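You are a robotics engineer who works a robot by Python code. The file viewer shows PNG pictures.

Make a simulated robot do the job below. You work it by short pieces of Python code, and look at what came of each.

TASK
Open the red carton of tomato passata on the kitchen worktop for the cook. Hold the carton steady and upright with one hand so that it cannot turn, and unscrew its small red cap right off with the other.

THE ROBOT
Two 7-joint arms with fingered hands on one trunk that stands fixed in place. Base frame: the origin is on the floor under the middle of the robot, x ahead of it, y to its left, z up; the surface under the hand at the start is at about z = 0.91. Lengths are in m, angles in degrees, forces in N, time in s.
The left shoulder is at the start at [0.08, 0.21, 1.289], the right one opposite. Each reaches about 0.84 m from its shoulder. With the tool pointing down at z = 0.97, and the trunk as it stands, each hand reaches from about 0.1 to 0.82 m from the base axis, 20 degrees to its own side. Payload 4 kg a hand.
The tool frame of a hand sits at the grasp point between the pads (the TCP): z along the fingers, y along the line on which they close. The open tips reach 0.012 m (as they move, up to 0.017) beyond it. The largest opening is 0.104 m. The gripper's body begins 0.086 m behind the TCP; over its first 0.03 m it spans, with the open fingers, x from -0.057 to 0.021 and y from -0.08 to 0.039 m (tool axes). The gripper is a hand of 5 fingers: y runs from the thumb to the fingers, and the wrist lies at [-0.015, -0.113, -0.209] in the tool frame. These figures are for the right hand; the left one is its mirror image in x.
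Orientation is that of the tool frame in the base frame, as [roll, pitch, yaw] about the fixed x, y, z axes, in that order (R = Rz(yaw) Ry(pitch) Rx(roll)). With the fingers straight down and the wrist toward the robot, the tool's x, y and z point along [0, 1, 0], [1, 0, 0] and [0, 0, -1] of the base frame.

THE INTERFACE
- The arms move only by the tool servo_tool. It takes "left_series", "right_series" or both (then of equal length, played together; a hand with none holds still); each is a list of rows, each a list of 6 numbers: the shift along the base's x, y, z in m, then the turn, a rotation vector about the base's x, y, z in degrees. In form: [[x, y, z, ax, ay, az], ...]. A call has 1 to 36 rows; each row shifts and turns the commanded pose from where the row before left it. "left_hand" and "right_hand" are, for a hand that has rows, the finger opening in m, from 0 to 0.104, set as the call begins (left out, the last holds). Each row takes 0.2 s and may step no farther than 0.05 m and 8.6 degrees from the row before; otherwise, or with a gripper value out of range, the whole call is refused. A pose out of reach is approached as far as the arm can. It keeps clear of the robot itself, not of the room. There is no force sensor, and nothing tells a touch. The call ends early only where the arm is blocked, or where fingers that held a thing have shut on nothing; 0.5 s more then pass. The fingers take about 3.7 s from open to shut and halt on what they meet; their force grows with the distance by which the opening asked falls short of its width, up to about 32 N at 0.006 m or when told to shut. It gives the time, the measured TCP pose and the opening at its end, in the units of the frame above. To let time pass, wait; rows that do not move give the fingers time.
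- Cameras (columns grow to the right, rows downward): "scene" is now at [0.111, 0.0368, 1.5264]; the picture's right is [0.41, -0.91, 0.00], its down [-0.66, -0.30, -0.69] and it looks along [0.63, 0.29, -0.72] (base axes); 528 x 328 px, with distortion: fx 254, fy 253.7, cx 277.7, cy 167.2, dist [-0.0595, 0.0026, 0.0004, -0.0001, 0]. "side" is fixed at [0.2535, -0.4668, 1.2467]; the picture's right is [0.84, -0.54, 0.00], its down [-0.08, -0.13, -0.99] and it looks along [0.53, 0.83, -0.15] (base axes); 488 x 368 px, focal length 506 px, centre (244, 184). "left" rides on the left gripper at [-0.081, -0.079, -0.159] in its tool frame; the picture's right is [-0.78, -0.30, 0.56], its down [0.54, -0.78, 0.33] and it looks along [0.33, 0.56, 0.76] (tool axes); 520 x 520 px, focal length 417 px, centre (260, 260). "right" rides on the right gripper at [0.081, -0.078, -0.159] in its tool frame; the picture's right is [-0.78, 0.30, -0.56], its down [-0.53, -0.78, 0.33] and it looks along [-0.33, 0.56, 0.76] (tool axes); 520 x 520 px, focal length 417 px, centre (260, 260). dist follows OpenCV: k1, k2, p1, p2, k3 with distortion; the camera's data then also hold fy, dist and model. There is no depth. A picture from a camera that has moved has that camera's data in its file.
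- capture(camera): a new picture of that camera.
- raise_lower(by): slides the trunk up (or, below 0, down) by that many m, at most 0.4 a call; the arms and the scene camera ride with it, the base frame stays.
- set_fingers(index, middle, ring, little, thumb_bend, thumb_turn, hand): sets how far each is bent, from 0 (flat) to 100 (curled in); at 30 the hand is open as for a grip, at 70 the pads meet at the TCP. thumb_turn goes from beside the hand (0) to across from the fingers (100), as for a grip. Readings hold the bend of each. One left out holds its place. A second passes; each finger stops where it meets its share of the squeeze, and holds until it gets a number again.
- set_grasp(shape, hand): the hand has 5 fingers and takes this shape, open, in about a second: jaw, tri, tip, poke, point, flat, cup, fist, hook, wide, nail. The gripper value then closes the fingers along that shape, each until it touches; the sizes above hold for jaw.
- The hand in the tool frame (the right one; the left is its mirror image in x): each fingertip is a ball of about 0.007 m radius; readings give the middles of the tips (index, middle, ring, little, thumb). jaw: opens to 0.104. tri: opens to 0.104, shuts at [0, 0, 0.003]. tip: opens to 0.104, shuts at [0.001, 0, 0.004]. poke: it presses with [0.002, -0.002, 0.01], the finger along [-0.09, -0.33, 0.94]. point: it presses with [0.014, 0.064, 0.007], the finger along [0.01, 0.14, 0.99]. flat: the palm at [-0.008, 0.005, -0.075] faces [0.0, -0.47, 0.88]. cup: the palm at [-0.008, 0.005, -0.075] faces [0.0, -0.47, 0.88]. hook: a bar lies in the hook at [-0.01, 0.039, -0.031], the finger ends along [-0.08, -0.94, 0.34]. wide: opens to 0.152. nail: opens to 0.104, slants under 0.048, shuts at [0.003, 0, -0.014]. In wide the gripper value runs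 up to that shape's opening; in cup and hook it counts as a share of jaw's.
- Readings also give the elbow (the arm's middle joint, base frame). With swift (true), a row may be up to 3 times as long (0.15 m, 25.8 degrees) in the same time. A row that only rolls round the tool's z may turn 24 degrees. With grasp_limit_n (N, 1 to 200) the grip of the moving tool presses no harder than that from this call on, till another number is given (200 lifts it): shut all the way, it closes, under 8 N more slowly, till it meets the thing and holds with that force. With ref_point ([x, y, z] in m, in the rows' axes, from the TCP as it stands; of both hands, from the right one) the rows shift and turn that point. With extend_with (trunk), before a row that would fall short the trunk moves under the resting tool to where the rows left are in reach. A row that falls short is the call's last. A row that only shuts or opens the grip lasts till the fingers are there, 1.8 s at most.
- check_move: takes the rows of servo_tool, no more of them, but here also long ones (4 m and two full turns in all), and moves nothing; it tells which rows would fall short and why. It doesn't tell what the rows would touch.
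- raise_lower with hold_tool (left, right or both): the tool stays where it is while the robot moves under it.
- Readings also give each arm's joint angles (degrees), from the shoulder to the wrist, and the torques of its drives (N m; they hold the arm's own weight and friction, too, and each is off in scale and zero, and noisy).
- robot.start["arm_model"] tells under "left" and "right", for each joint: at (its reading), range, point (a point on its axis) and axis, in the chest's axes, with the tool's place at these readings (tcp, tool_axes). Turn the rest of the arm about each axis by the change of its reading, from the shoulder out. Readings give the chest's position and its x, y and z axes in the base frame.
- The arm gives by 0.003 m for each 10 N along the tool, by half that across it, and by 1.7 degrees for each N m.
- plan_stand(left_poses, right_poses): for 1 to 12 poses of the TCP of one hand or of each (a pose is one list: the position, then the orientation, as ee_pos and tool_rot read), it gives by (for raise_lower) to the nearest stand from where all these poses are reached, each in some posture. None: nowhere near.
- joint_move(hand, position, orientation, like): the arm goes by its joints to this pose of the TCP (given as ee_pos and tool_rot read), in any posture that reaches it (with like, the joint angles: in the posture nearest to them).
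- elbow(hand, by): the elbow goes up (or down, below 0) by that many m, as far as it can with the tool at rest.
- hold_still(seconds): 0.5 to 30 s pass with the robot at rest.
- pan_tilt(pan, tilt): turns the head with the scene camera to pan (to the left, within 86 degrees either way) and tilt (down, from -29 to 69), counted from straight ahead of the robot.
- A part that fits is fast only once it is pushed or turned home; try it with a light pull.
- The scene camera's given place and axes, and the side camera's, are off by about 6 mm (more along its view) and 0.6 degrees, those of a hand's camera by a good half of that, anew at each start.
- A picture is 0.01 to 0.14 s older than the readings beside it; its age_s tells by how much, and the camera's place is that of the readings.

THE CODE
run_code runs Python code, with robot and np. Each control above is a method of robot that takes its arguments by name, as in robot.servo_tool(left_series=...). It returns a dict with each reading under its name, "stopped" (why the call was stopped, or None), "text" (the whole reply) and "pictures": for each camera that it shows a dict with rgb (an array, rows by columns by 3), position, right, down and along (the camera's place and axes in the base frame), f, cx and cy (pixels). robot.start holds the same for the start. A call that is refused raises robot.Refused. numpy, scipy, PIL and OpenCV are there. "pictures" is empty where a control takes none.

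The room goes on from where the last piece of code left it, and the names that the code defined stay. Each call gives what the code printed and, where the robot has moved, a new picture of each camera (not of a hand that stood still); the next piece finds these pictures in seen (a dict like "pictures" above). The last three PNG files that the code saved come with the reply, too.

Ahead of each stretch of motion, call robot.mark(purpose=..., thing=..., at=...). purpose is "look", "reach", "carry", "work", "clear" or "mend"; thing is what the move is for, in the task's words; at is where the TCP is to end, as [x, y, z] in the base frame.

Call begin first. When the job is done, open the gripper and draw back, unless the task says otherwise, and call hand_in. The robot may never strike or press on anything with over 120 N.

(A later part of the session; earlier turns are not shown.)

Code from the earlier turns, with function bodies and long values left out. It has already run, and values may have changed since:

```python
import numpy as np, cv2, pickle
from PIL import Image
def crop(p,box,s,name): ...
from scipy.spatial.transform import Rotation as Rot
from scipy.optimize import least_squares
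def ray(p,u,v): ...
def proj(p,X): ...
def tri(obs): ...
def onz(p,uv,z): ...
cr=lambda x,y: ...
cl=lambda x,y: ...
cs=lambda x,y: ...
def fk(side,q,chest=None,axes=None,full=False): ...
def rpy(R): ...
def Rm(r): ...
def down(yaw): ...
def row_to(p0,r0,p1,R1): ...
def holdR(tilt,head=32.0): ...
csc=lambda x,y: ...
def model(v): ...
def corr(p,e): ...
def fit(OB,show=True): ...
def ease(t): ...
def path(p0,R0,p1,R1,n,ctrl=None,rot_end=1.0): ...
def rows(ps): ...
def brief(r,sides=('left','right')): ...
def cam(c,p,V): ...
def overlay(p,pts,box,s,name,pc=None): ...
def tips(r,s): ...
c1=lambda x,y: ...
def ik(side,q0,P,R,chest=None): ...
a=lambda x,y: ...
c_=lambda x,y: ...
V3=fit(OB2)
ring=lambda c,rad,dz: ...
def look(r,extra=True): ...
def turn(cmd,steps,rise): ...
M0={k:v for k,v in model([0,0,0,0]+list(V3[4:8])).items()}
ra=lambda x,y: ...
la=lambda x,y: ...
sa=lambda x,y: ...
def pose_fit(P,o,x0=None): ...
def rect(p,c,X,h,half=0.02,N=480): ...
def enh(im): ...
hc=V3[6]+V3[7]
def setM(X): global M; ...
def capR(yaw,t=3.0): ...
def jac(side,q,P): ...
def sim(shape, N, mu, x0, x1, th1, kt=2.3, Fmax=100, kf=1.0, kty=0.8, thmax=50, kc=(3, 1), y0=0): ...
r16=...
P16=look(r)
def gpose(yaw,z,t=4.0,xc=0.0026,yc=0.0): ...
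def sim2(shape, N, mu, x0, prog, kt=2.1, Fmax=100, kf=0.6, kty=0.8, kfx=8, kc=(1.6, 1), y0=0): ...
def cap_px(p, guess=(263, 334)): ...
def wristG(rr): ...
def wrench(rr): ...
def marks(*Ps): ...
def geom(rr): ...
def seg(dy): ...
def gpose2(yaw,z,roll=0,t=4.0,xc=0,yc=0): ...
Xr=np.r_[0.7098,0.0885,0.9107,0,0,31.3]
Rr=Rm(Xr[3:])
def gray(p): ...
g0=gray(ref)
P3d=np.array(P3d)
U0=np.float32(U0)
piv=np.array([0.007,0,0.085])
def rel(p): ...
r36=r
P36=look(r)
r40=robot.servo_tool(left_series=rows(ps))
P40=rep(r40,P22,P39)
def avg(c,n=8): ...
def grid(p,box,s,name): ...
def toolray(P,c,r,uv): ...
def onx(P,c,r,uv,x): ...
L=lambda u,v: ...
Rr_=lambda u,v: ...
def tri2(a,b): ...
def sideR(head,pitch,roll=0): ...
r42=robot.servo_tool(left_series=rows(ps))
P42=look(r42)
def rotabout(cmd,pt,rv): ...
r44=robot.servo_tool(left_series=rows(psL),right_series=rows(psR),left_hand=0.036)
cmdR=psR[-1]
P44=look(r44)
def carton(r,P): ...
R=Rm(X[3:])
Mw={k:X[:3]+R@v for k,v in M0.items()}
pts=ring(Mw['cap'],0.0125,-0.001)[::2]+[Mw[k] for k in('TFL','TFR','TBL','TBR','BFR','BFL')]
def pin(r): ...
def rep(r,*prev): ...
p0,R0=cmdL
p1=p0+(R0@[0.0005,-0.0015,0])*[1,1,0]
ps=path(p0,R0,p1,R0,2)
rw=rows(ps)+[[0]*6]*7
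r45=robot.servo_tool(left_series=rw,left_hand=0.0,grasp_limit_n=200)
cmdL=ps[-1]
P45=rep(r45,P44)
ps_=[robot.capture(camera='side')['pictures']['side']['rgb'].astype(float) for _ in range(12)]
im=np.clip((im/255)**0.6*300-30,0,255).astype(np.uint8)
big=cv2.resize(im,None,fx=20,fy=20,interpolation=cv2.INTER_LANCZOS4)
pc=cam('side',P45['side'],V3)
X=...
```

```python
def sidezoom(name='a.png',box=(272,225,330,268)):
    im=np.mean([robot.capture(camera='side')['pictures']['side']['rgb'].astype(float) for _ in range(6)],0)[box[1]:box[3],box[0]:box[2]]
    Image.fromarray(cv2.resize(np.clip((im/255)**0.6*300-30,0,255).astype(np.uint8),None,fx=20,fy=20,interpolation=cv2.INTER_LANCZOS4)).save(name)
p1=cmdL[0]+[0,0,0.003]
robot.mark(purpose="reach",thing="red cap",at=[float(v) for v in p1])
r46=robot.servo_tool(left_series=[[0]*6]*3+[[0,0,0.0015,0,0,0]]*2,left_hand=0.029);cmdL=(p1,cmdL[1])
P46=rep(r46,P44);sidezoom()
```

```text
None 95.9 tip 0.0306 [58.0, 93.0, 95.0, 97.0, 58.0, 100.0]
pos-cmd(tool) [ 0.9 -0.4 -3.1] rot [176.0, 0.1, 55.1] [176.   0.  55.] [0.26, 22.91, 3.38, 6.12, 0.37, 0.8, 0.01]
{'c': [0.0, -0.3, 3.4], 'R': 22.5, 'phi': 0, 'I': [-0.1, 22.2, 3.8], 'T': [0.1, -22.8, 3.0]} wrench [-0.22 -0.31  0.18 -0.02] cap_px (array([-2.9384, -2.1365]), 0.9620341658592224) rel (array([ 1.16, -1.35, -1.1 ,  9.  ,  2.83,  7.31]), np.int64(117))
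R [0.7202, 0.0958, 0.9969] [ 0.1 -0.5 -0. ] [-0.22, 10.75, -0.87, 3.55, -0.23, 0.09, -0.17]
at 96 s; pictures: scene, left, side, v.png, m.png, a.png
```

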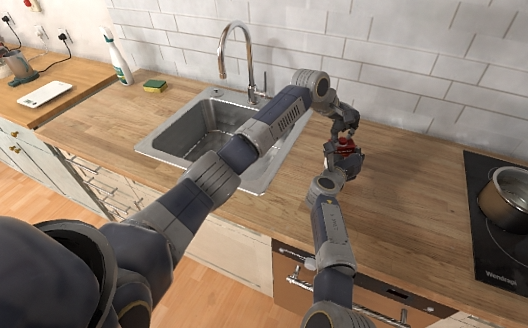

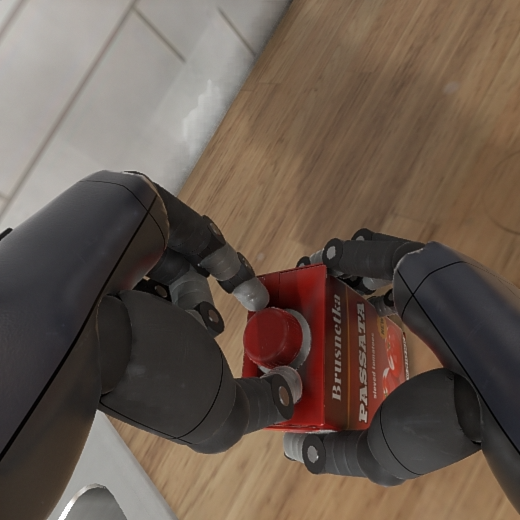

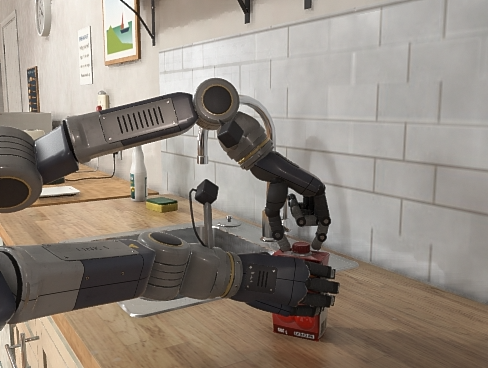

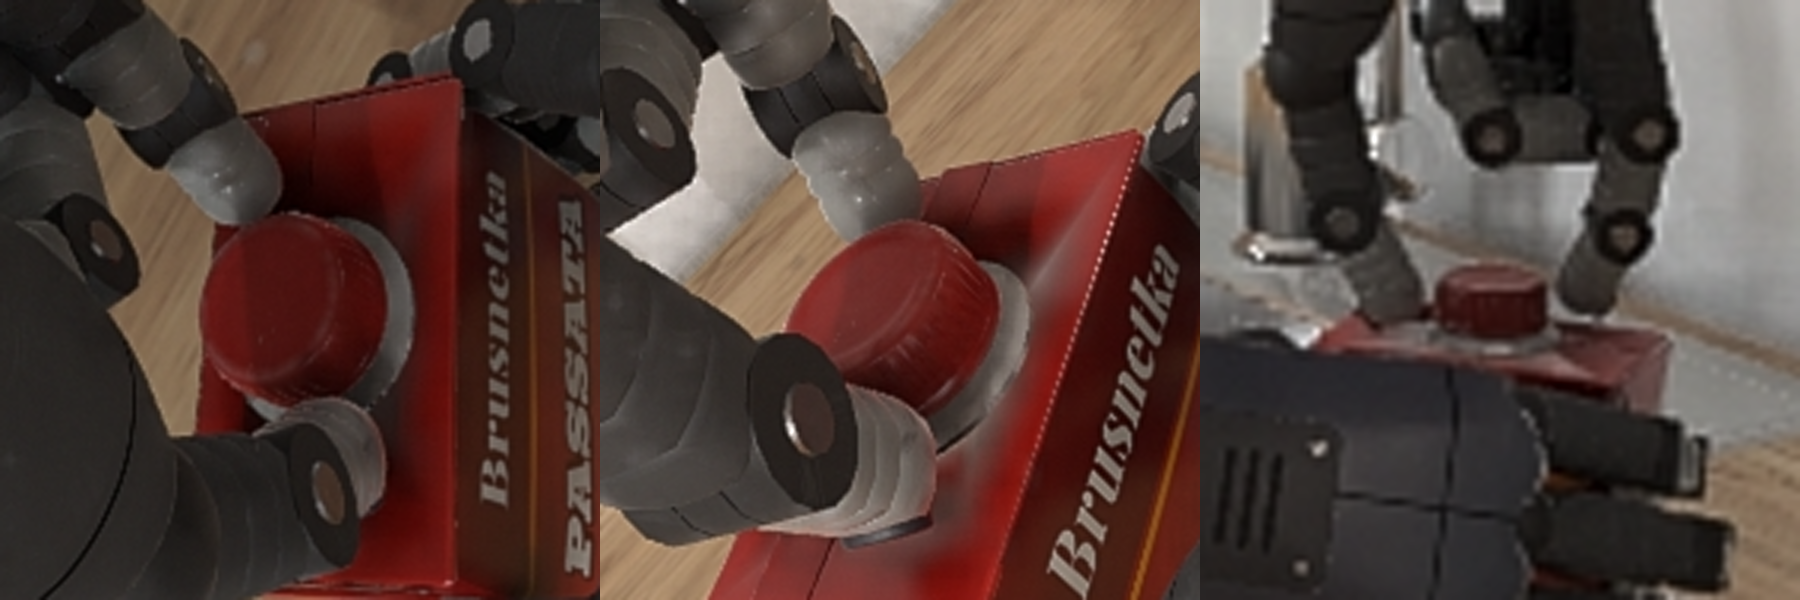

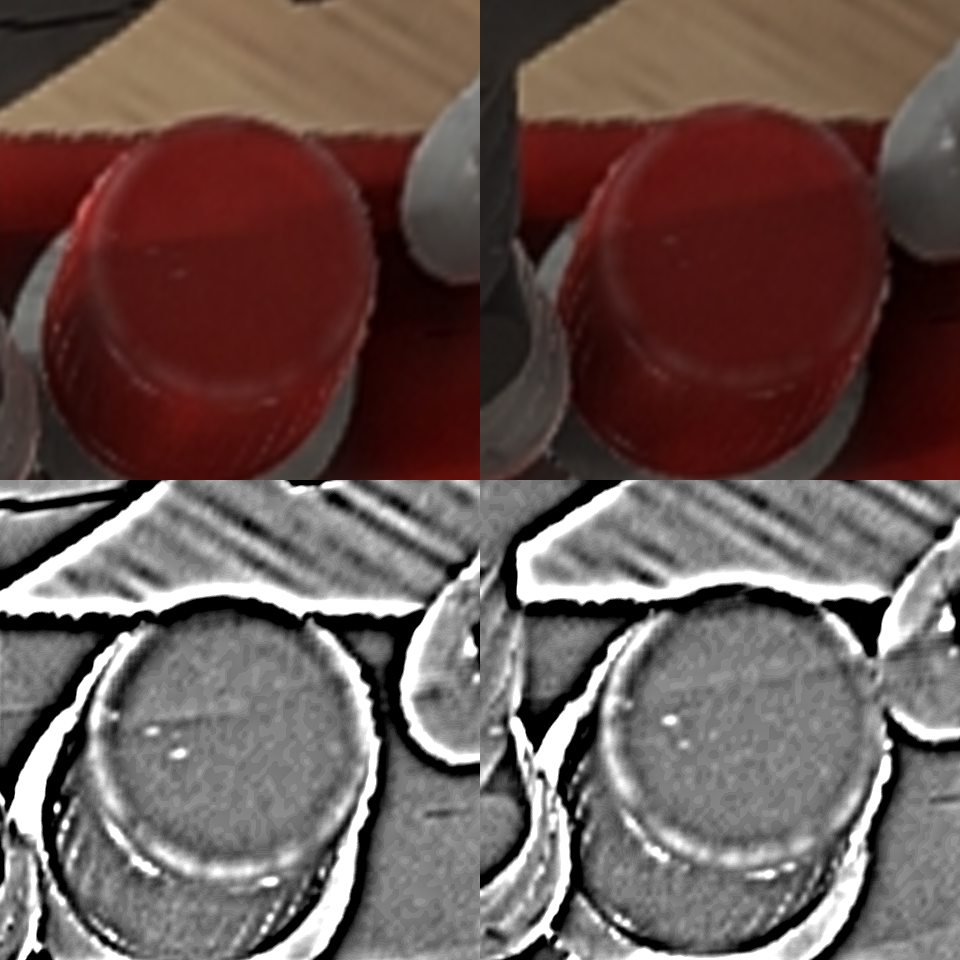

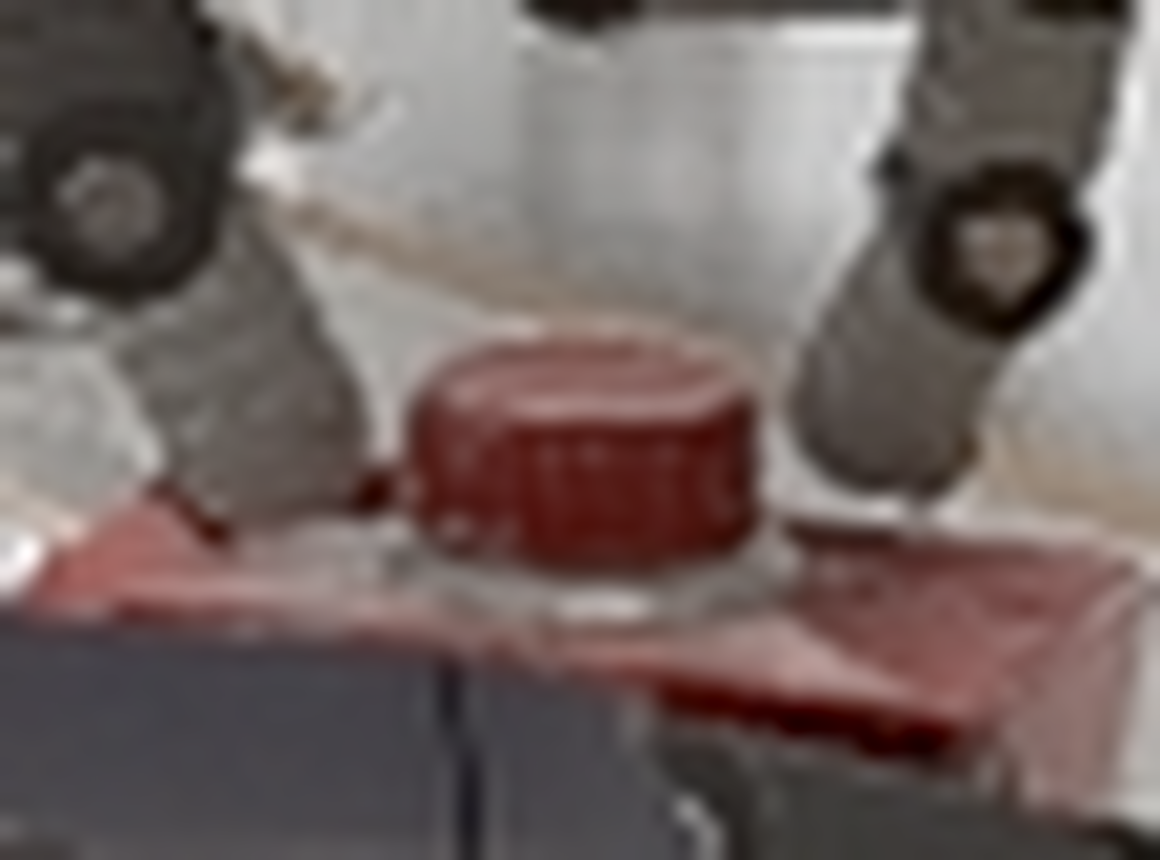

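```python
z3=cmdL[0][2]-0.0006
p0,R0=cmdL
AX=p0+R0@[0.0,-0.0009,0.0035];AX[2]=0
def tpose(yaw,xc=0.0,yc=-0.0009,z=None): return gpose2(yaw,z3 if z is None else z,t=2.0,xc=xc,yc=yc)
ps=path(p0,R0,*tpose(-35),1)
r47=robot.servo_tool(left_series=rows(ps)+[[0]*6]*6,left_hand=0.0);cmdL=ps[-1]
P47=rep(r47,P44);sidezoom()
g=pin(r47)
if 16<g['R']<19 and abs(g['phi'])<10:
    ps=[cmdL]+[tpose(-35+a,xc=0.0135*np.sin(np.radians(0.65*a))) for a in (4,11,19,26,30)]
    robot.mark(purpose="work",thing="red cap",at=[float(v) for v in ps[-1][0]])
    r48=robot.servo_tool(left_series=rows(ps));cmdL=ps[-1]
    P48=rep(r48,P44,P47)
```

```text
None 98.0 tip 0.0207 [62.0, 100.0, 100.0, 100.0, 62.0, 100.0]
pos-cmd(tool) [ 0.8 -0.1 -1.9] rot [177.8, 0.2, 55.0] [178.  -0.  55.] [-0.19, 27.38, 4.48, 8.4, 0.84, 1.48, 0.05]
{'c': [0.3, 1.1, 2.4], 'R': 17.7, 'phi': 3, 'I': [-0.6, 18.7, 3.0], 'T': [1.2, -16.6, 1.9]} wrench [-0.73  1.79  3.26 -0.06] cap_px (array([-2.0204, -0.7267]), 0.9326938390731812) rel (array([ 0.11, -1.38, -0.85,  8.93,  3.23,  6.76]), np.int64(120))
R [0.7205, 0.0959, 0.9969] [ 0.1 -0.5 -0. ] [-0.46, 10.7, -0.6, 3.6, -0.07, 0.14, -0.25]
None 99.5 tip 0.0192 [64.0, 100.0, 100.0, 100.0, 62.0, 100.0]
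pos-cmd(tool) [ 0.8  1.3 -3.2] rot [177.6, 0.3, 84.9] [178.   0.  85.] [-0.46, 26.06, 4.38, 7.1, -0.23, 1.47, 0.3]
{'c': [3.4, -1.0, 2.0], 'R': 17.4, 'phi': 19, 'I': [-2.2, 15.4, 3.5], 'T': [8.9, -17.5, 0.5]} wrench [-2.14  2.35  0.08  0.23] cap_px (array([ 0.5167, -2.4597]), 0.9466310739517212) rel (array([ 28.04,   8.51, -11.46,   8.12,   5.8 ,   7.13]), np.int64(112))
R [0.7198, 0.0954, 0.9972] [-0.  -0.5  0.3] [-1.34, 10.4, -0.79, 3.55, -0.09, 0.32, -0.19]
at 99 s; pictures: scene, left, side, a.png, v.png, m.png
```

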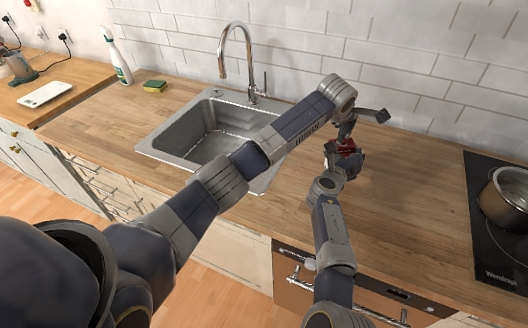

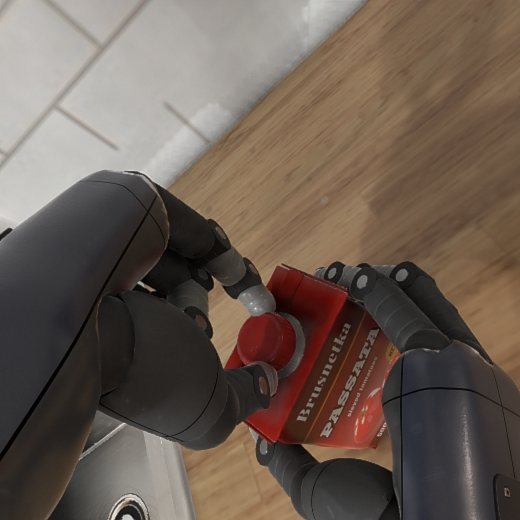

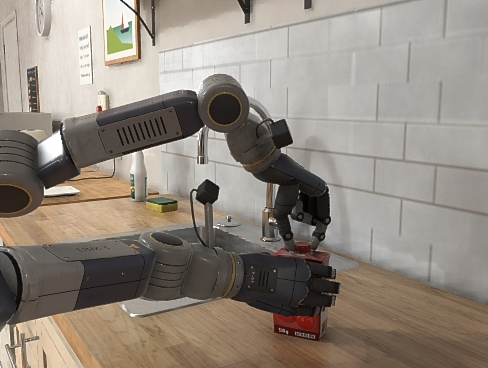

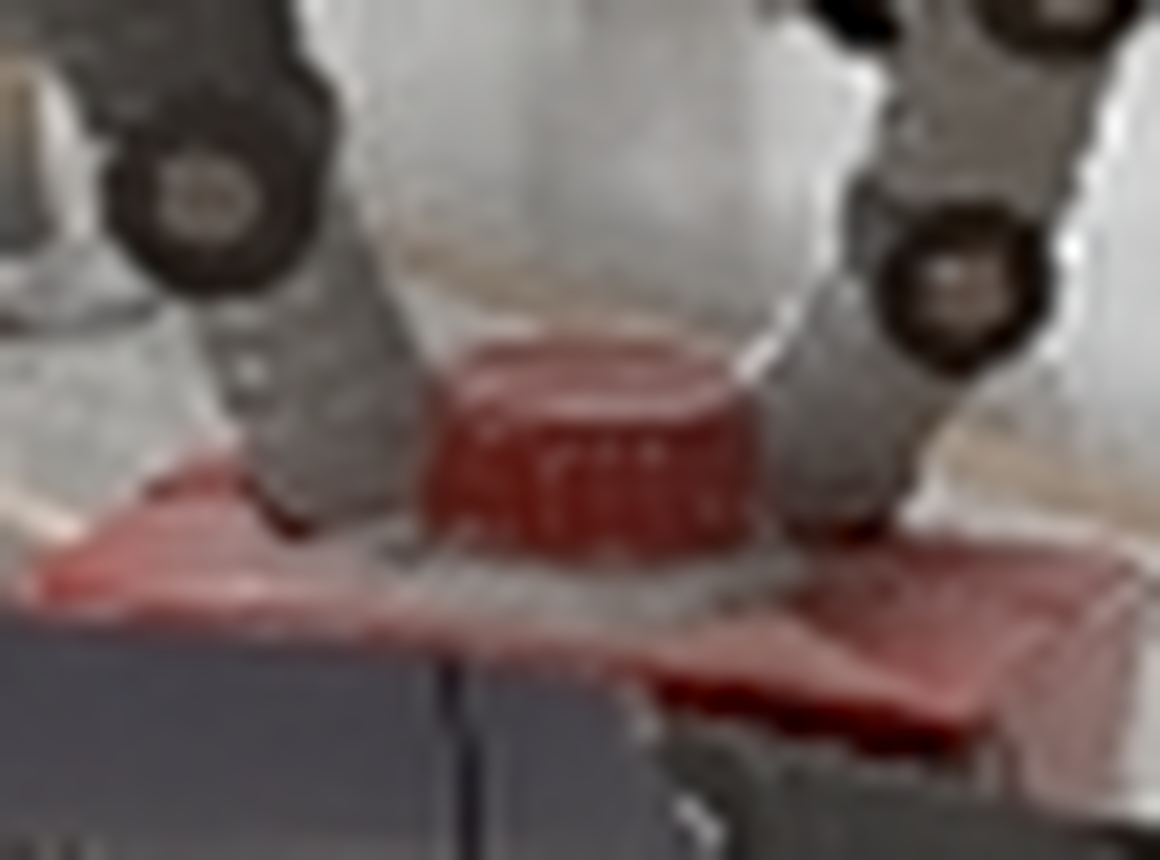

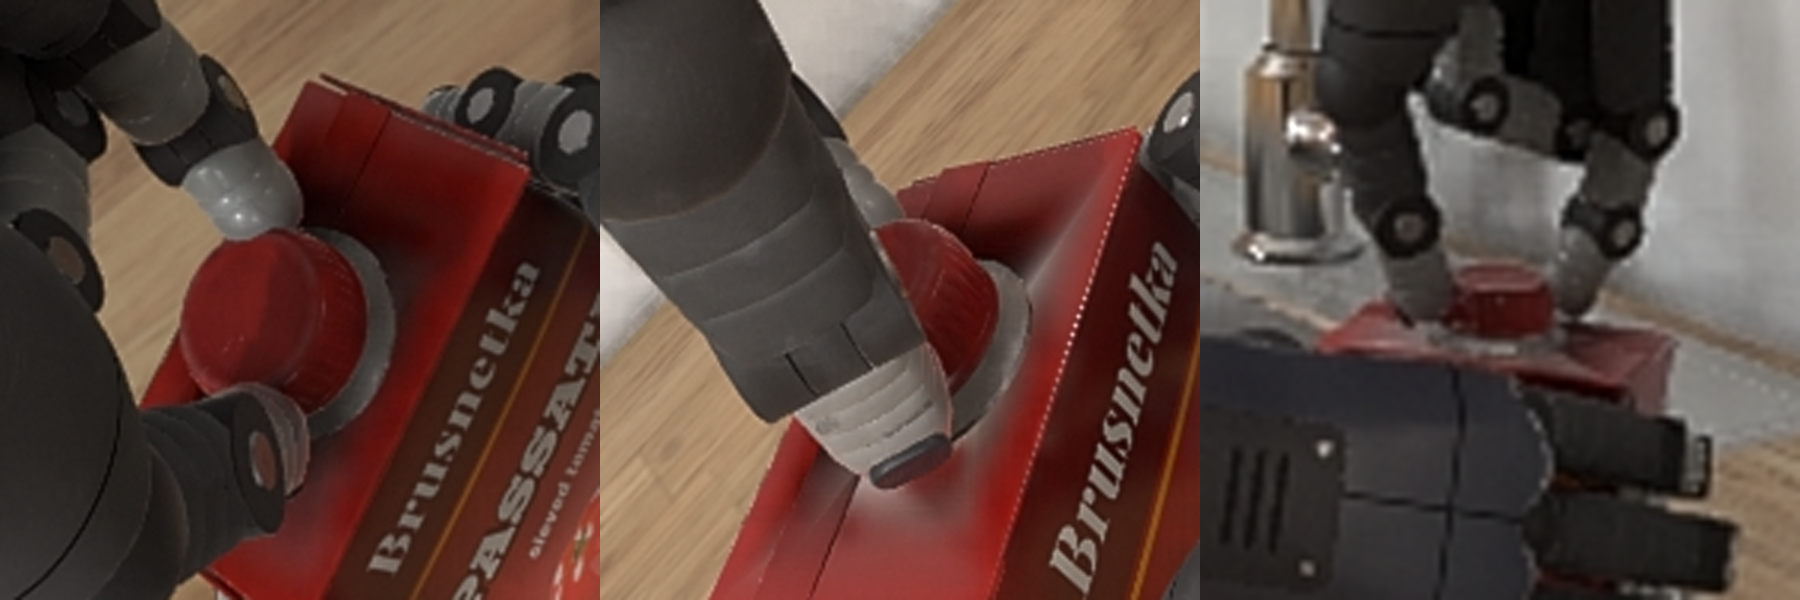

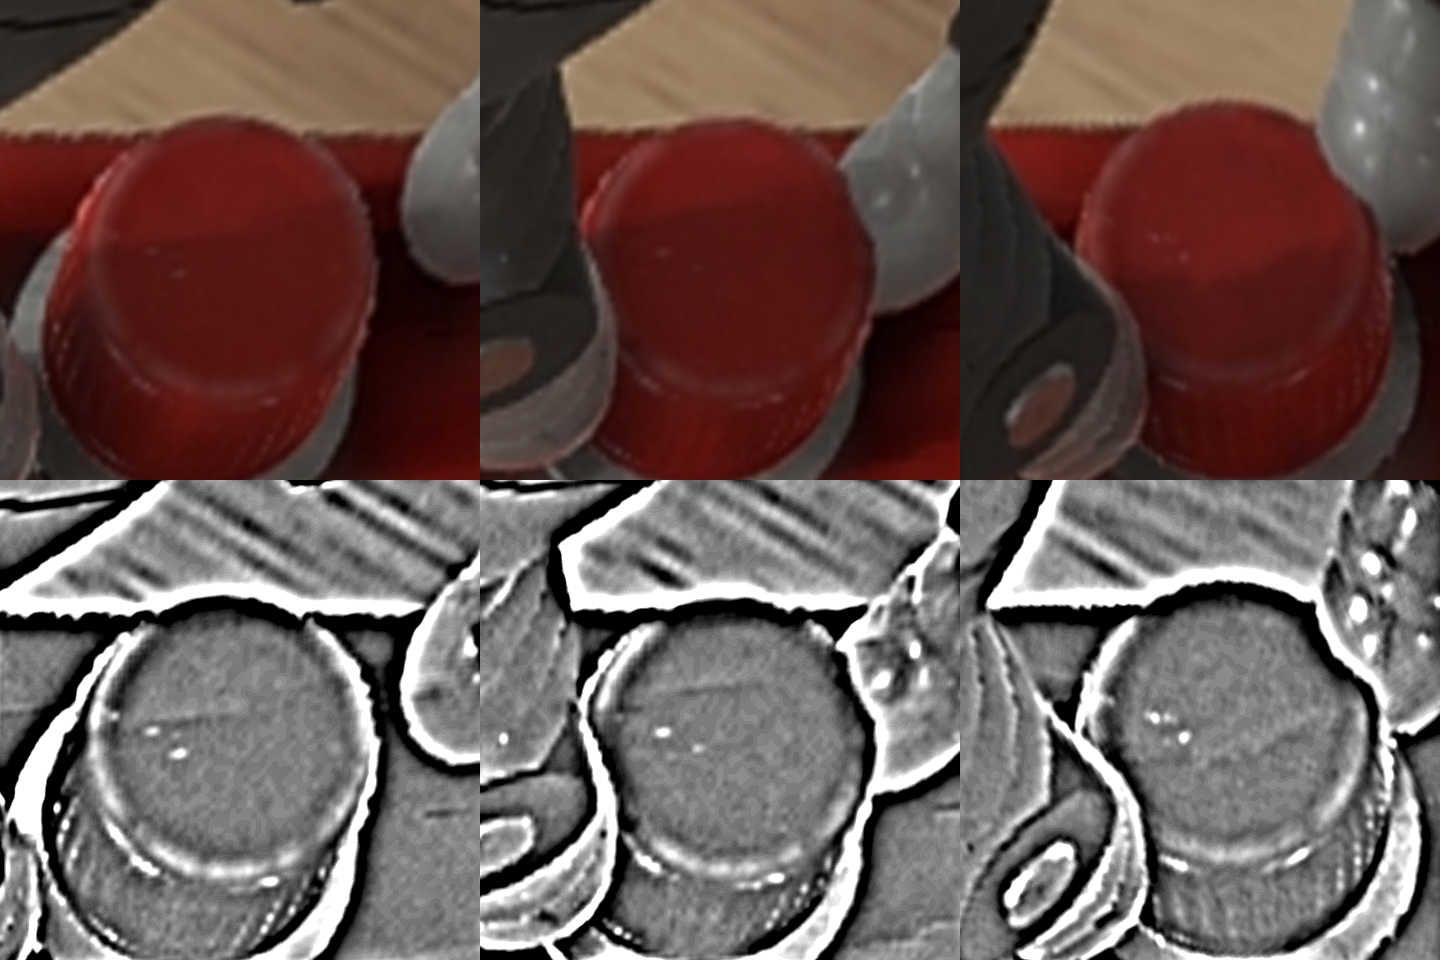

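```python
sidezoom()
def nrm(p):
    g=p['rgb'].astype(np.float32).mean(2);g=np.log(g+10);g=g-cv2.GaussianBlur(g,(0,0),6);return np.clip(128+g*200,0,255).astype(np.uint8)
U44,st,err=cv2.calcOpticalFlowPyrLK(g0,gray(P44['right']),U0[:,None],None,winSize=(13,13),maxLevel=2);ok44=(st[:,0]>0)&(err[:,0]<14);n44=nrm(P44['right'])
def rel(p):
    U1,st,err=cv2.calcOpticalFlowPyrLK(n44,nrm(p),U44,None,winSize=(13,13),maxLevel=1);U1=U1[:,0];ok=ok44&(st[:,0]>0)&(err[:,0]<14)
    pc=cam('right',P16['right'],V3)
    f=lambda v:np.array([proj(pc,Xr[:3]+Rr@(piv+Rot.from_rotvec(v[3:],degrees=True).apply(X-piv)+v[:3]/1000)) for X in P3d[ok]])
    b=f(np.zeros(6));s=least_squares(lambda v:(f(v)-b-(U1-U44[:,0])[ok]).ravel(),np.zeros(6),loss='soft_l1',f_scale=0.2)
    return s.x.round(2),int(ok.sum())
for P in (P45,P46,P47,P48): print(rel(P['right']))
```

```text
(array([-0.03,  0.01,  0.07, -0.09,  0.15,  0.12]), 109)
(array([-0.03,  0.04,  0.05, -0.02,  0.05,  0.05]), 113)
(array([-0.01,  0.  ,  0.07,  0.02,  0.22,  0.04]), 106)
(array([ 0.04, -0.13,  0.08, -0.02,  0.16,  0.62]), 108)
at 99 s; pictures: a.png
```

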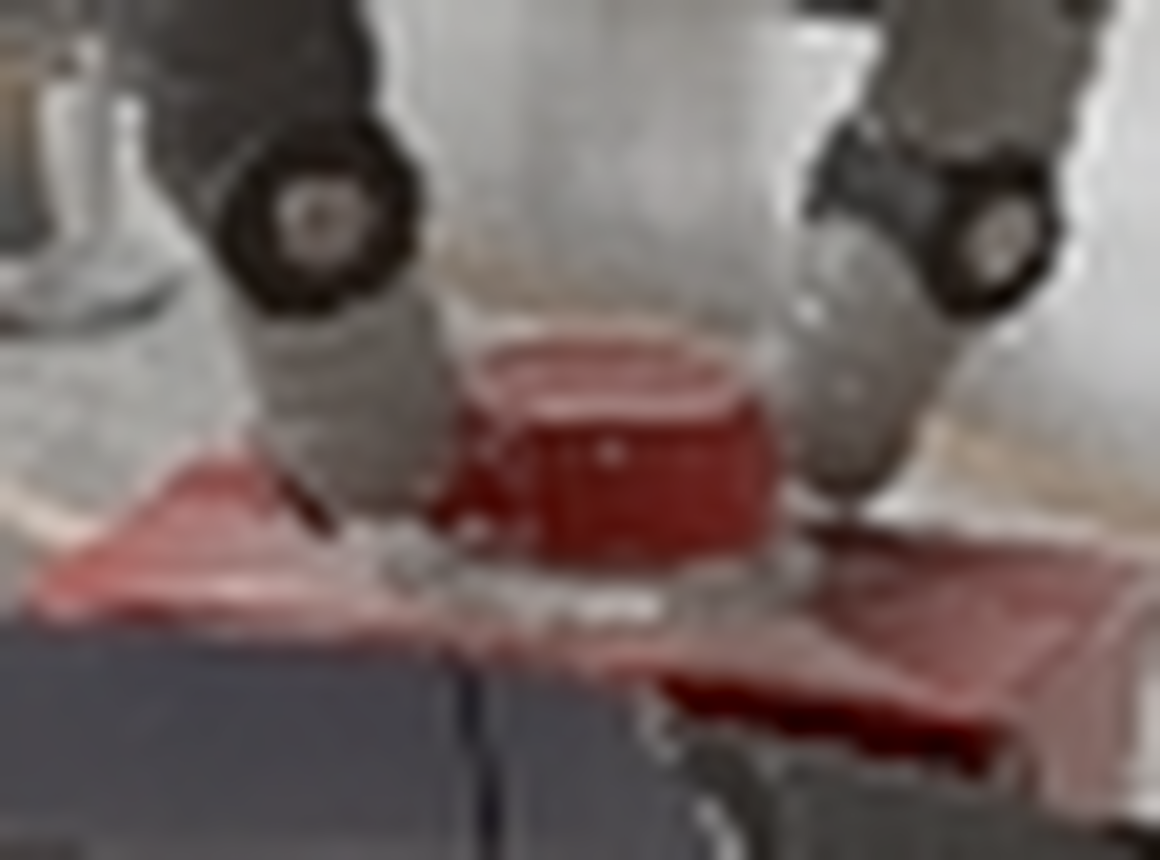

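```python
xcf=lambda a:0.001+0.0112*np.sin(np.radians(0.62*a))
ps=[cmdL]+[tpose(-35+a,xc=xcf(a),z=z3-dz) for a,dz in ((33,0.001),(39,0.0018),(46,0.0022),(52,0.0025),(55,0.0025))]
robot.mark(purpose="work",thing="red cap",at=[float(v) for v in ps[-1][0]])
r49=robot.servo_tool(left_series=rows(ps));cmdL=ps[-1]
P49=rep(r49,P44,P48);sidezoom()
```

```text
stopped in row 5 (left hand): the held thing left the tool; the commanded pose is now the measured one 101.6 tip 0.0 [73.0, 93.0, 95.0, 96.0, 77.0, 96.0]
pos-cmd(tool) [ -5.9  -1.8 -10.7] rot [177.4, 0.9, 109.5] [178.   0. 110.] [2.17, 19.81, 2.39, 2.42, -2.1, 0.16, -0.07]
{'c': [-9.3, -1.4, -0.4], 'R': 6.3, 'phi': -126, 'I': [-4.2, -5.0, 0.7], 'T': [-14.4, 2.3, -1.4]} wrench [4.06 0.8  3.53 0.03] cap_px (array([ -9.7971, -14.3192]), 0.8308162093162537) rel (array([ 0.28,  0.58,  0.15, -0.29,  1.11,  0.32]), 102)
R [0.7215, 0.0961, 0.9973] [-0.1 -0.4  0.2] [0.31, 11.13, -0.71, 5.12, -0.29, -0.21, -0.07]
at 102 s; pictures: scene, left, side, v.png, m.png, a.png
```

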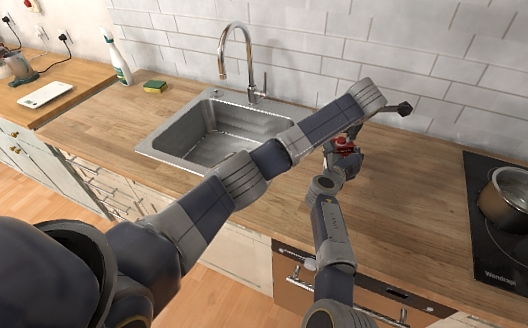

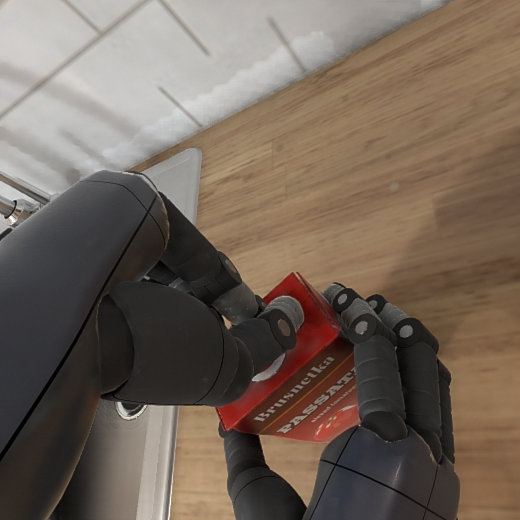

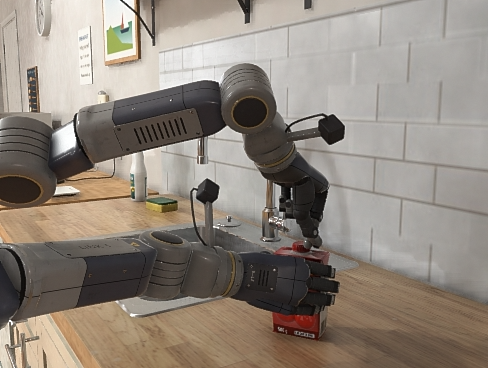

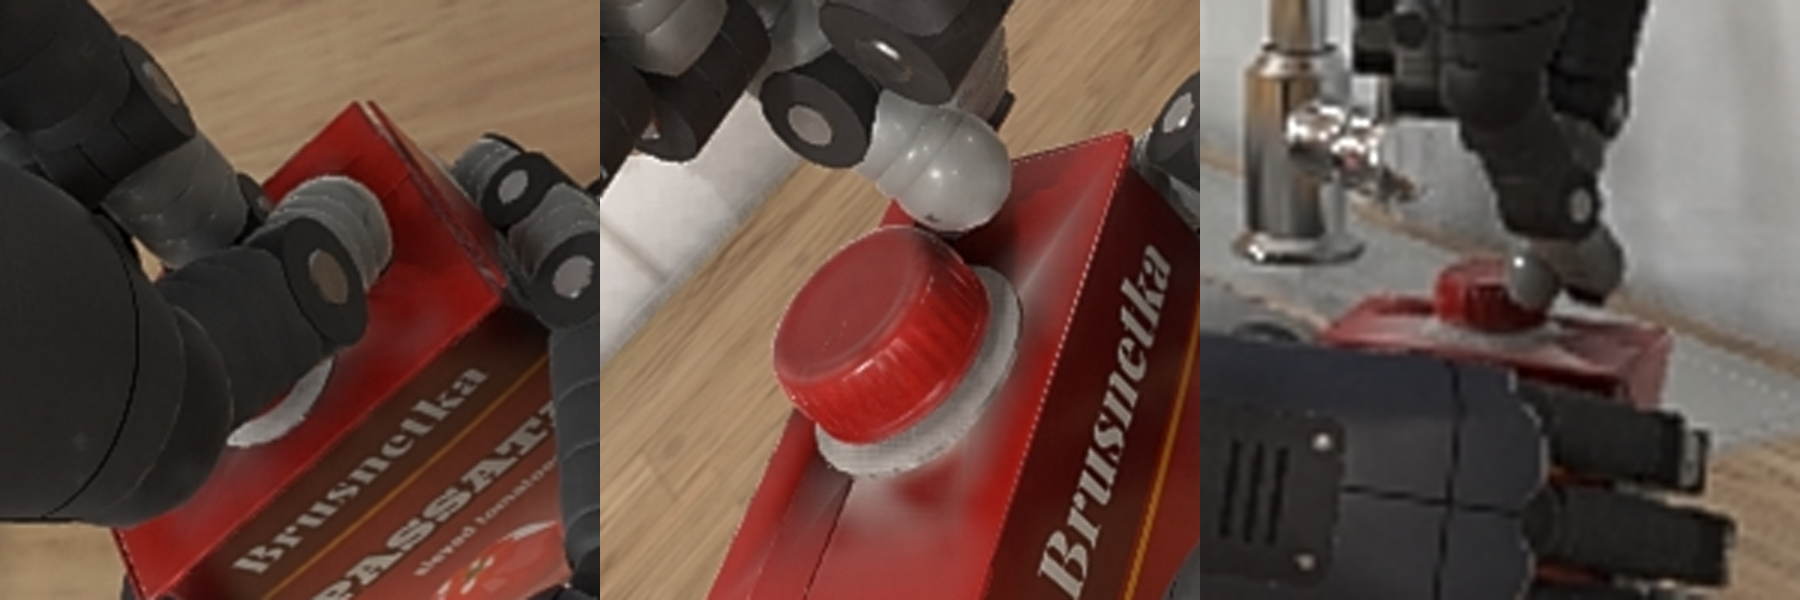

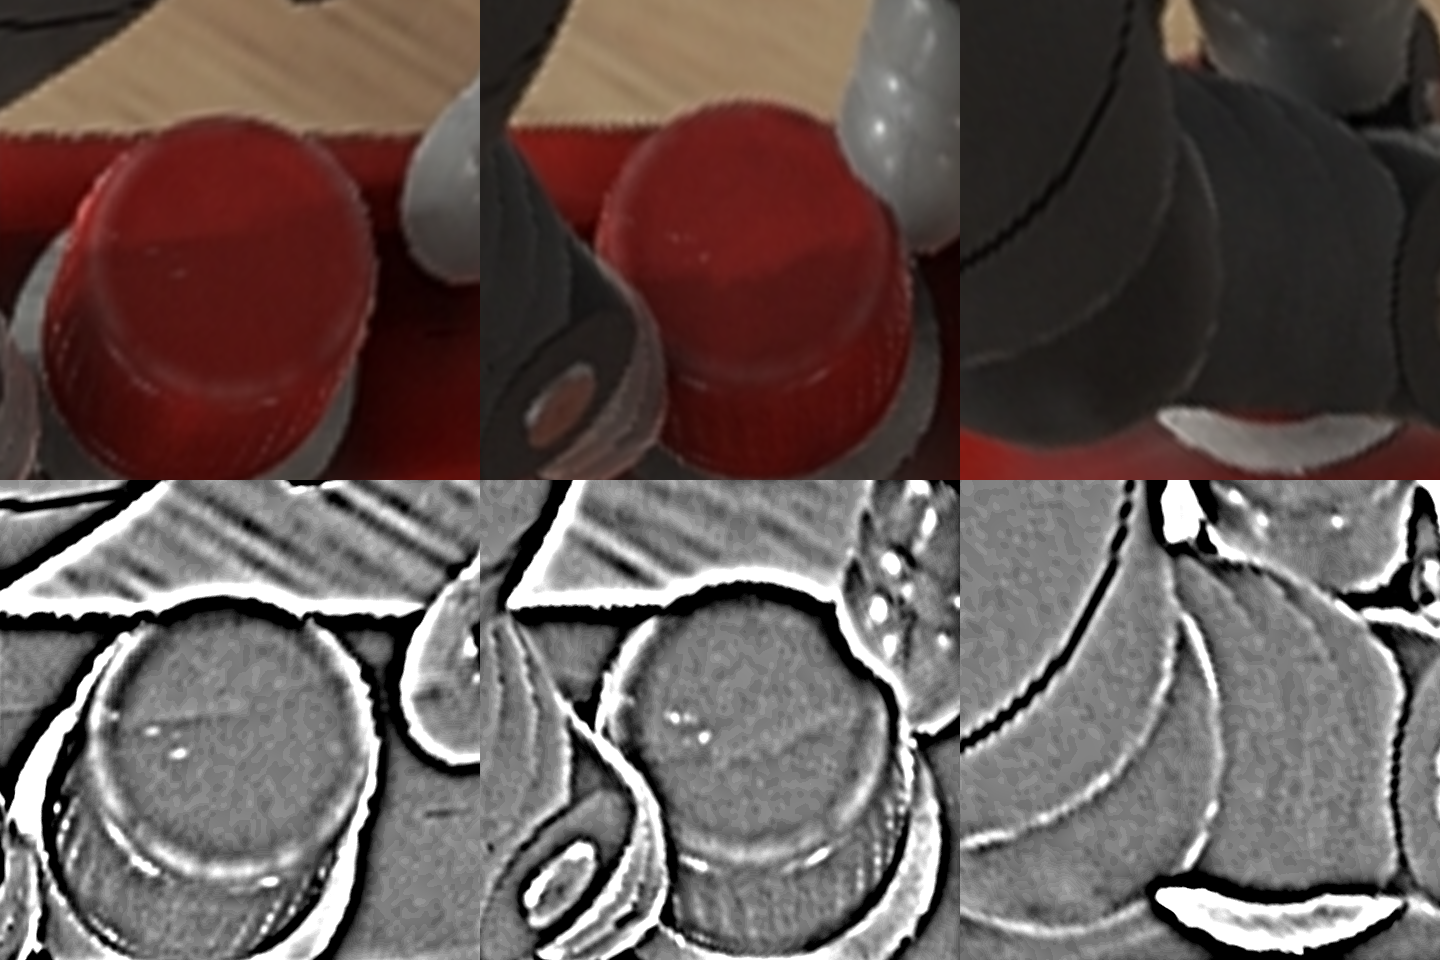

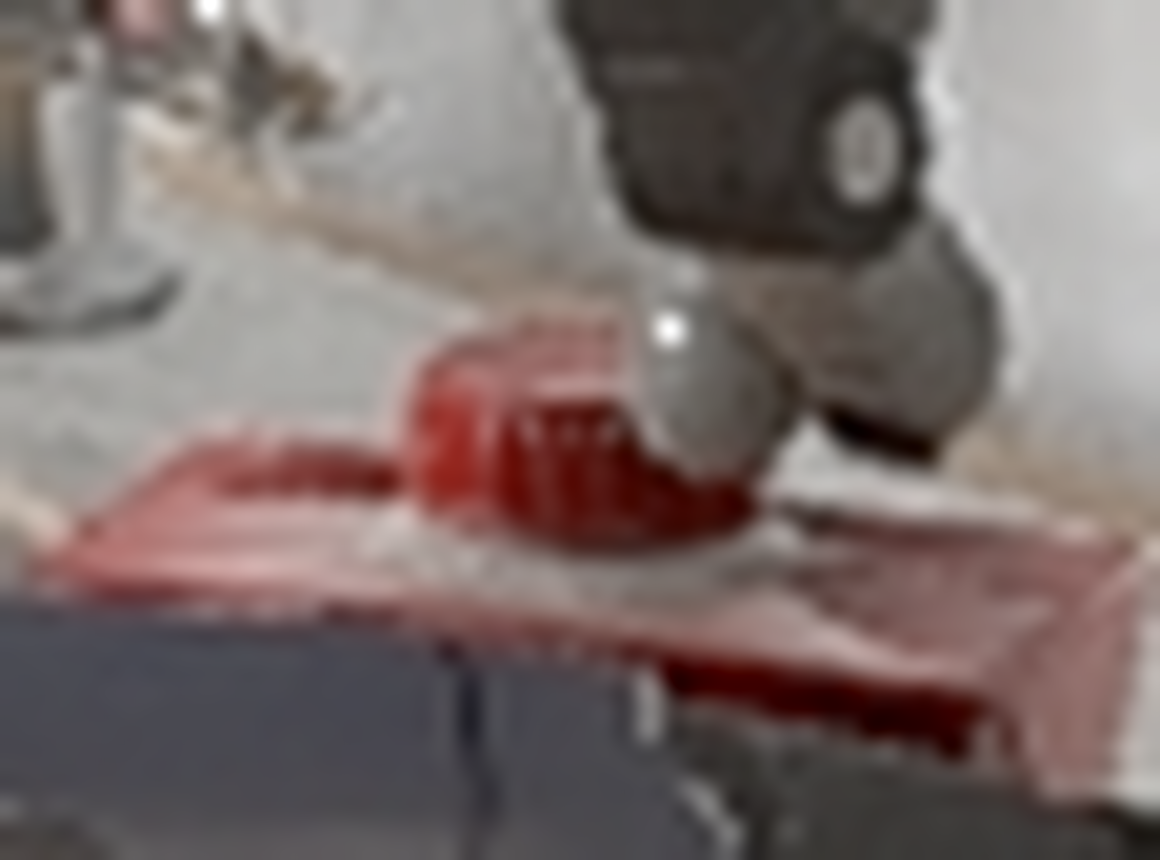

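```python
pr49=avg('right')
ims=[cv2.resize(p['rgb'][230:330,165:265],None,fx=6,fy=6,interpolation=cv2.INTER_CUBIC) for p in (P16['right'],P42['right'],pr49)]
Image.fromarray(np.vstack([np.hstack(ims),np.hstack([enh(i) for i in ims])])).save('a.png')
print(r49['text'])
```

```text
time: 101.6
left_ee_pos: [0.7164, 0.0789, 1.0517]
left_tool_rot: [177.4, 0.9, 109.5]
left_gripper_width: 0.0
left_shape: tip
left_bend: [73.0, 93.0, 95.0, 96.0, 77.0, 96.0]
left_fingertips: [[-0.0042, -0.005, 0.0007], [0.0092, -0.0035, -0.0469], [0.0252, -0.0069, -0.0552], [0.0361, -0.0087, -0.0613], [-0.0144, 0.0023, -0.0014]]
left_joint angles: [0.2, 70.1, -47.7, 46.7, 14.7, -77.9, 52.9]
left_joint torques: [2.17, 19.81, 2.39, 2.42, -2.1, 0.16, -0.07]
left_elbow: [0.3599, 0.2267, 1.1741]
right_ee_pos: [0.7215, 0.0961, 0.9973]
right_tool_rot: [179.3, -69.7, 31.9]
right_gripper_width: 0.0659
right_shape: jaw
right_bend: [44.0, 43.0, 44.0, 49.0, 47.0, 99.0]
right_fingertips: [[0.0068, 0.0412, 0.0035], [-0.0116, 0.0402, 0.0038], [-0.0277, 0.0421, -0.0002], [-0.0414, 0.0367, -0.0119], [-0.0002, -0.0423, 0.0025]]
right_joint angles: [-51.6, 52.1, 49.0, 37.0, -113.8, -31.3, 161.3]
right_joint torques: [0.31, 11.13, -0.71, 5.12, -0.29, -0.21, -0.07]
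right_elbow: [0.2099, -0.0211, 1.0958]
left joints allow a turn about the tool's z of: [80.0, -40.0]
trunk travel left (down, up): [-0.665, 0.175]
chest position: [0.0041, 0.0002, 1.2901]
chest axes: [[1.0, -0.0002, -0.0026], [0.0002, 1.0, -0.0001], [0.0026, 0.0001, 1.0]]
head pan, tilt: [24.5, 46.3]
stopped in row 5 (left hand): the held thing left the tool; the commanded pose is now the measured one
at 102 s; pictures: a.png
```

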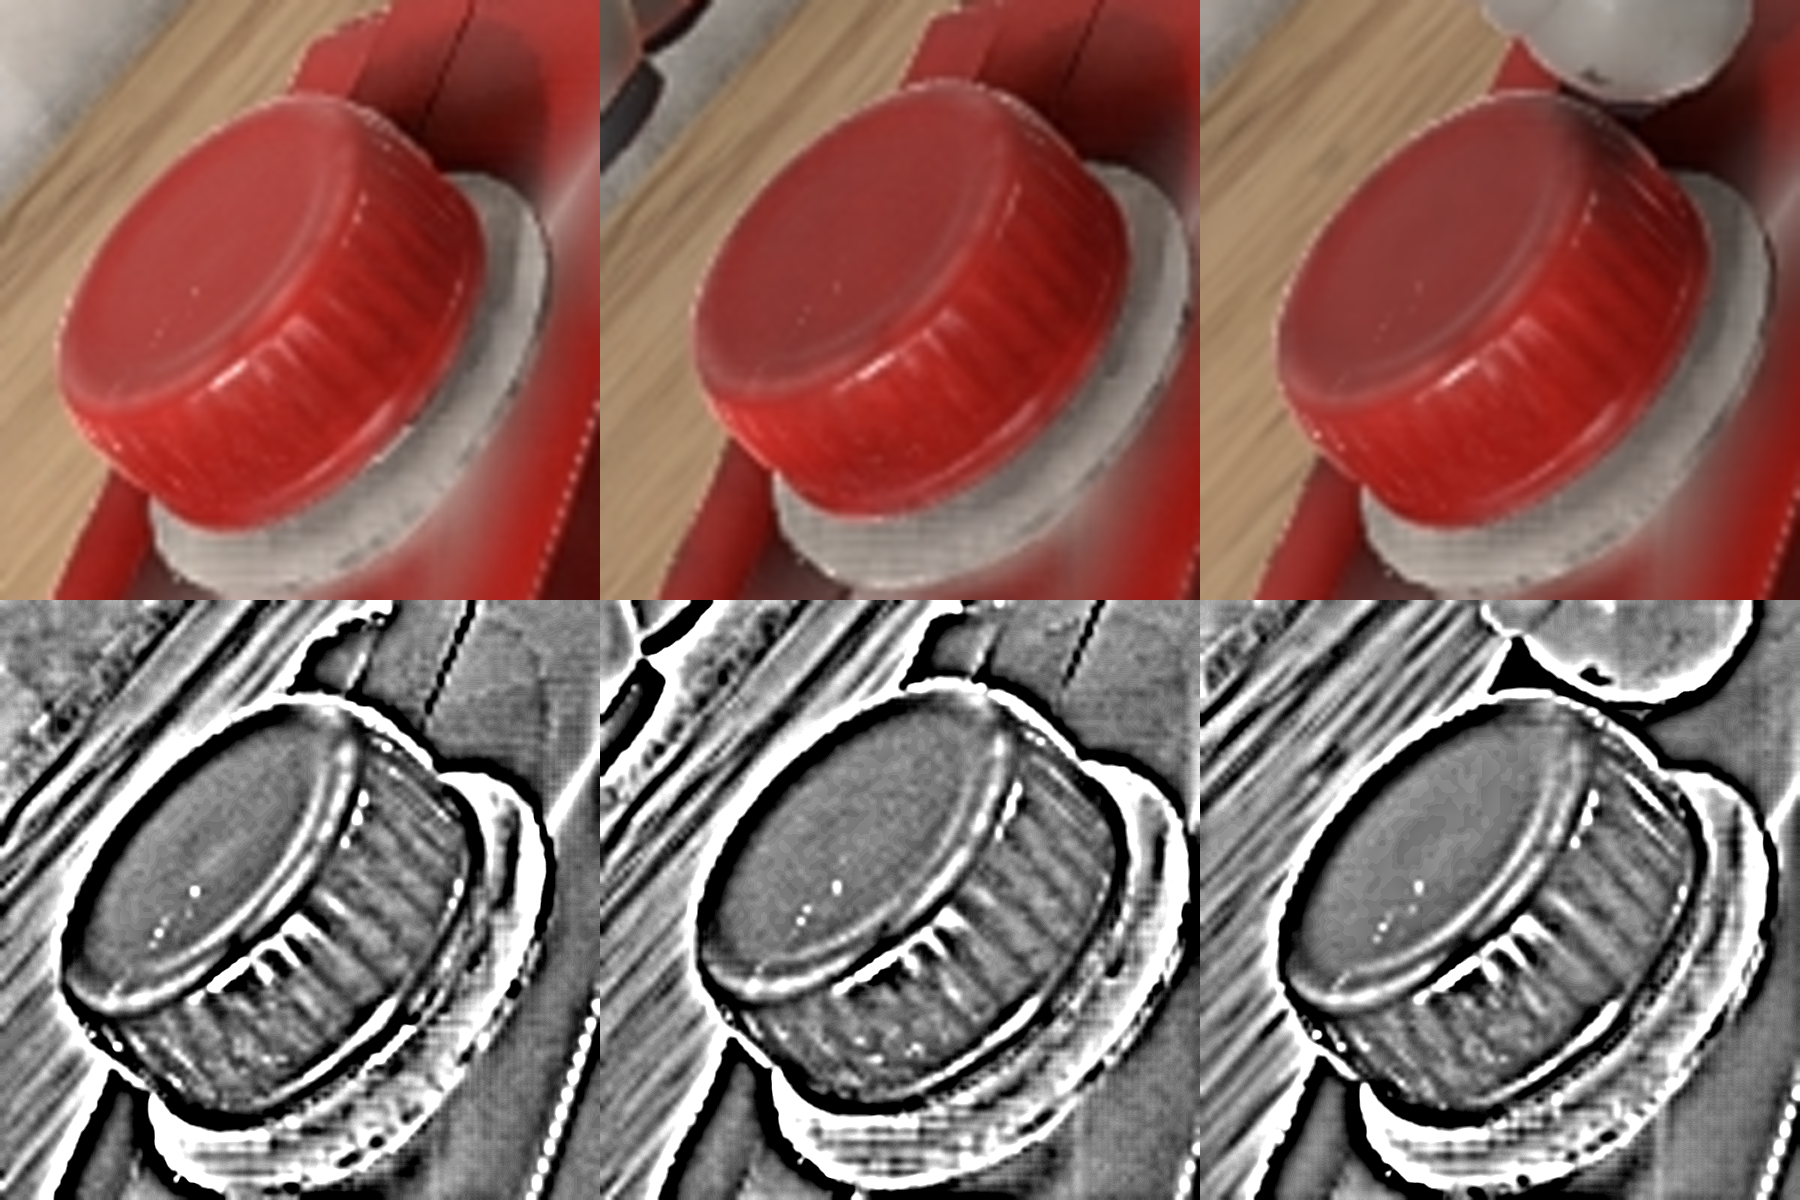

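```python
def crop(P,lab):
    a=np.clip((P['left']['rgb'][200:400,170:330]/255.)**0.6*255,0,255).astype(np.uint8);a=cv2.resize(a,None,fx=2.8,fy=2.8,interpolation=cv2.INTER_CUBIC).copy();cv2.putText(a,lab,(380,30),0,1,(0,255,0),2);return a
ns=[25,26,27,29,30,31,32,33,34,35,37,40]
ims=[crop(globals()['P%d'%n],str(n)) for n in ns]
Image.fromarray(np.vstack([np.hstack(ims[:4]),np.hstack(ims[4:8]),np.hstack(ims[8:])])).save('a.png')
for n in (45,46,47,48): print(n,(np.array(globals()['r%d'%n]['left_fingertips'])*1000).round(1).tolist())
for n in (33,34,35,14,39,41): print(n,globals()['r%d'%n]['text'].splitlines()[-3:])
```

```text
45 [[-1.0, 16.1, 3.8], [8.1, -3.4, -56.7], [24.9, -3.1, -64.0], [37.4, -4.7, -71.5], [0.5, -18.0, 2.4]]
46 [[-0.1, 22.2, 3.8], [9.1, -3.5, -48.1], [25.4, -6.8, -54.8], [37.3, -7.3, -62.8], [0.1, -22.8, 3.0]]
47 [[-0.6, 18.7, 3.0], [8.8, -2.5, -57.9], [25.2, -4.5, -64.7], [37.2, -4.3, -70.0], [1.2, -16.6, 1.9]]
48 [[-2.2, 15.4, 3.5], [9.3, -2.8, -58.7], [25.2, -4.5, -64.7], [37.2, -4.3, -70.0], [8.9, -17.5, 0.5]]
33 ['chest position: [0.0034, 0.0015, 1.2887]', 'chest axes: [[1.0, 0.0, -0.0029], [0.0, 1.0, -0.0004], [0.0029, 0.0004, 1.0]]', 'head pan, tilt: [24.5, 46.3]']
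34 ['chest position: [0.0034, 0.0018, 1.2888]', 'chest axes: [[1.0, 0.0, -0.0029], [0.0, 1.0, -0.0006], [0.0029, 0.0006, 1.0]]', 'head pan, tilt: [24.5, 46.3]']
35 ['chest position: [0.0044, 0.001, 1.2899]', 'chest axes: [[1.0, 0.0, -0.0033], [0.0, 1.0, -0.0004], [0.0033, 0.0004, 1.0]]', 'head pan, tilt: [24.5, 46.3]']
14 ['chest position: [0.0041, 0.0002, 1.2877]', 'chest axes: [[1.0, 0.0, -0.0025], [0.0, 1.0, -0.0002], [0.0025, 0.0002, 1.0]]', 'head pan, tilt: [24.5, 46.3]']
39 ['chest position: [0.002, 0.0015, 1.289]', 'chest axes: [[1.0, 0.0, -0.0029], [0.0, 1.0, -0.0007], [0.0029, 0.0007, 1.0]]', 'head pan, tilt: [24.5, 46.3]']
41 ['chest position: [0.0017, 0.0011, 1.289]', 'chest axes: [[1.0, 0.0, -0.0027], [0.0, 1.0, -0.0004], [0.0027, 0.0004, 1.0]]', 'head pan, tilt: [24.5, 46.3]']
at 102 s; pictures: a.png
```

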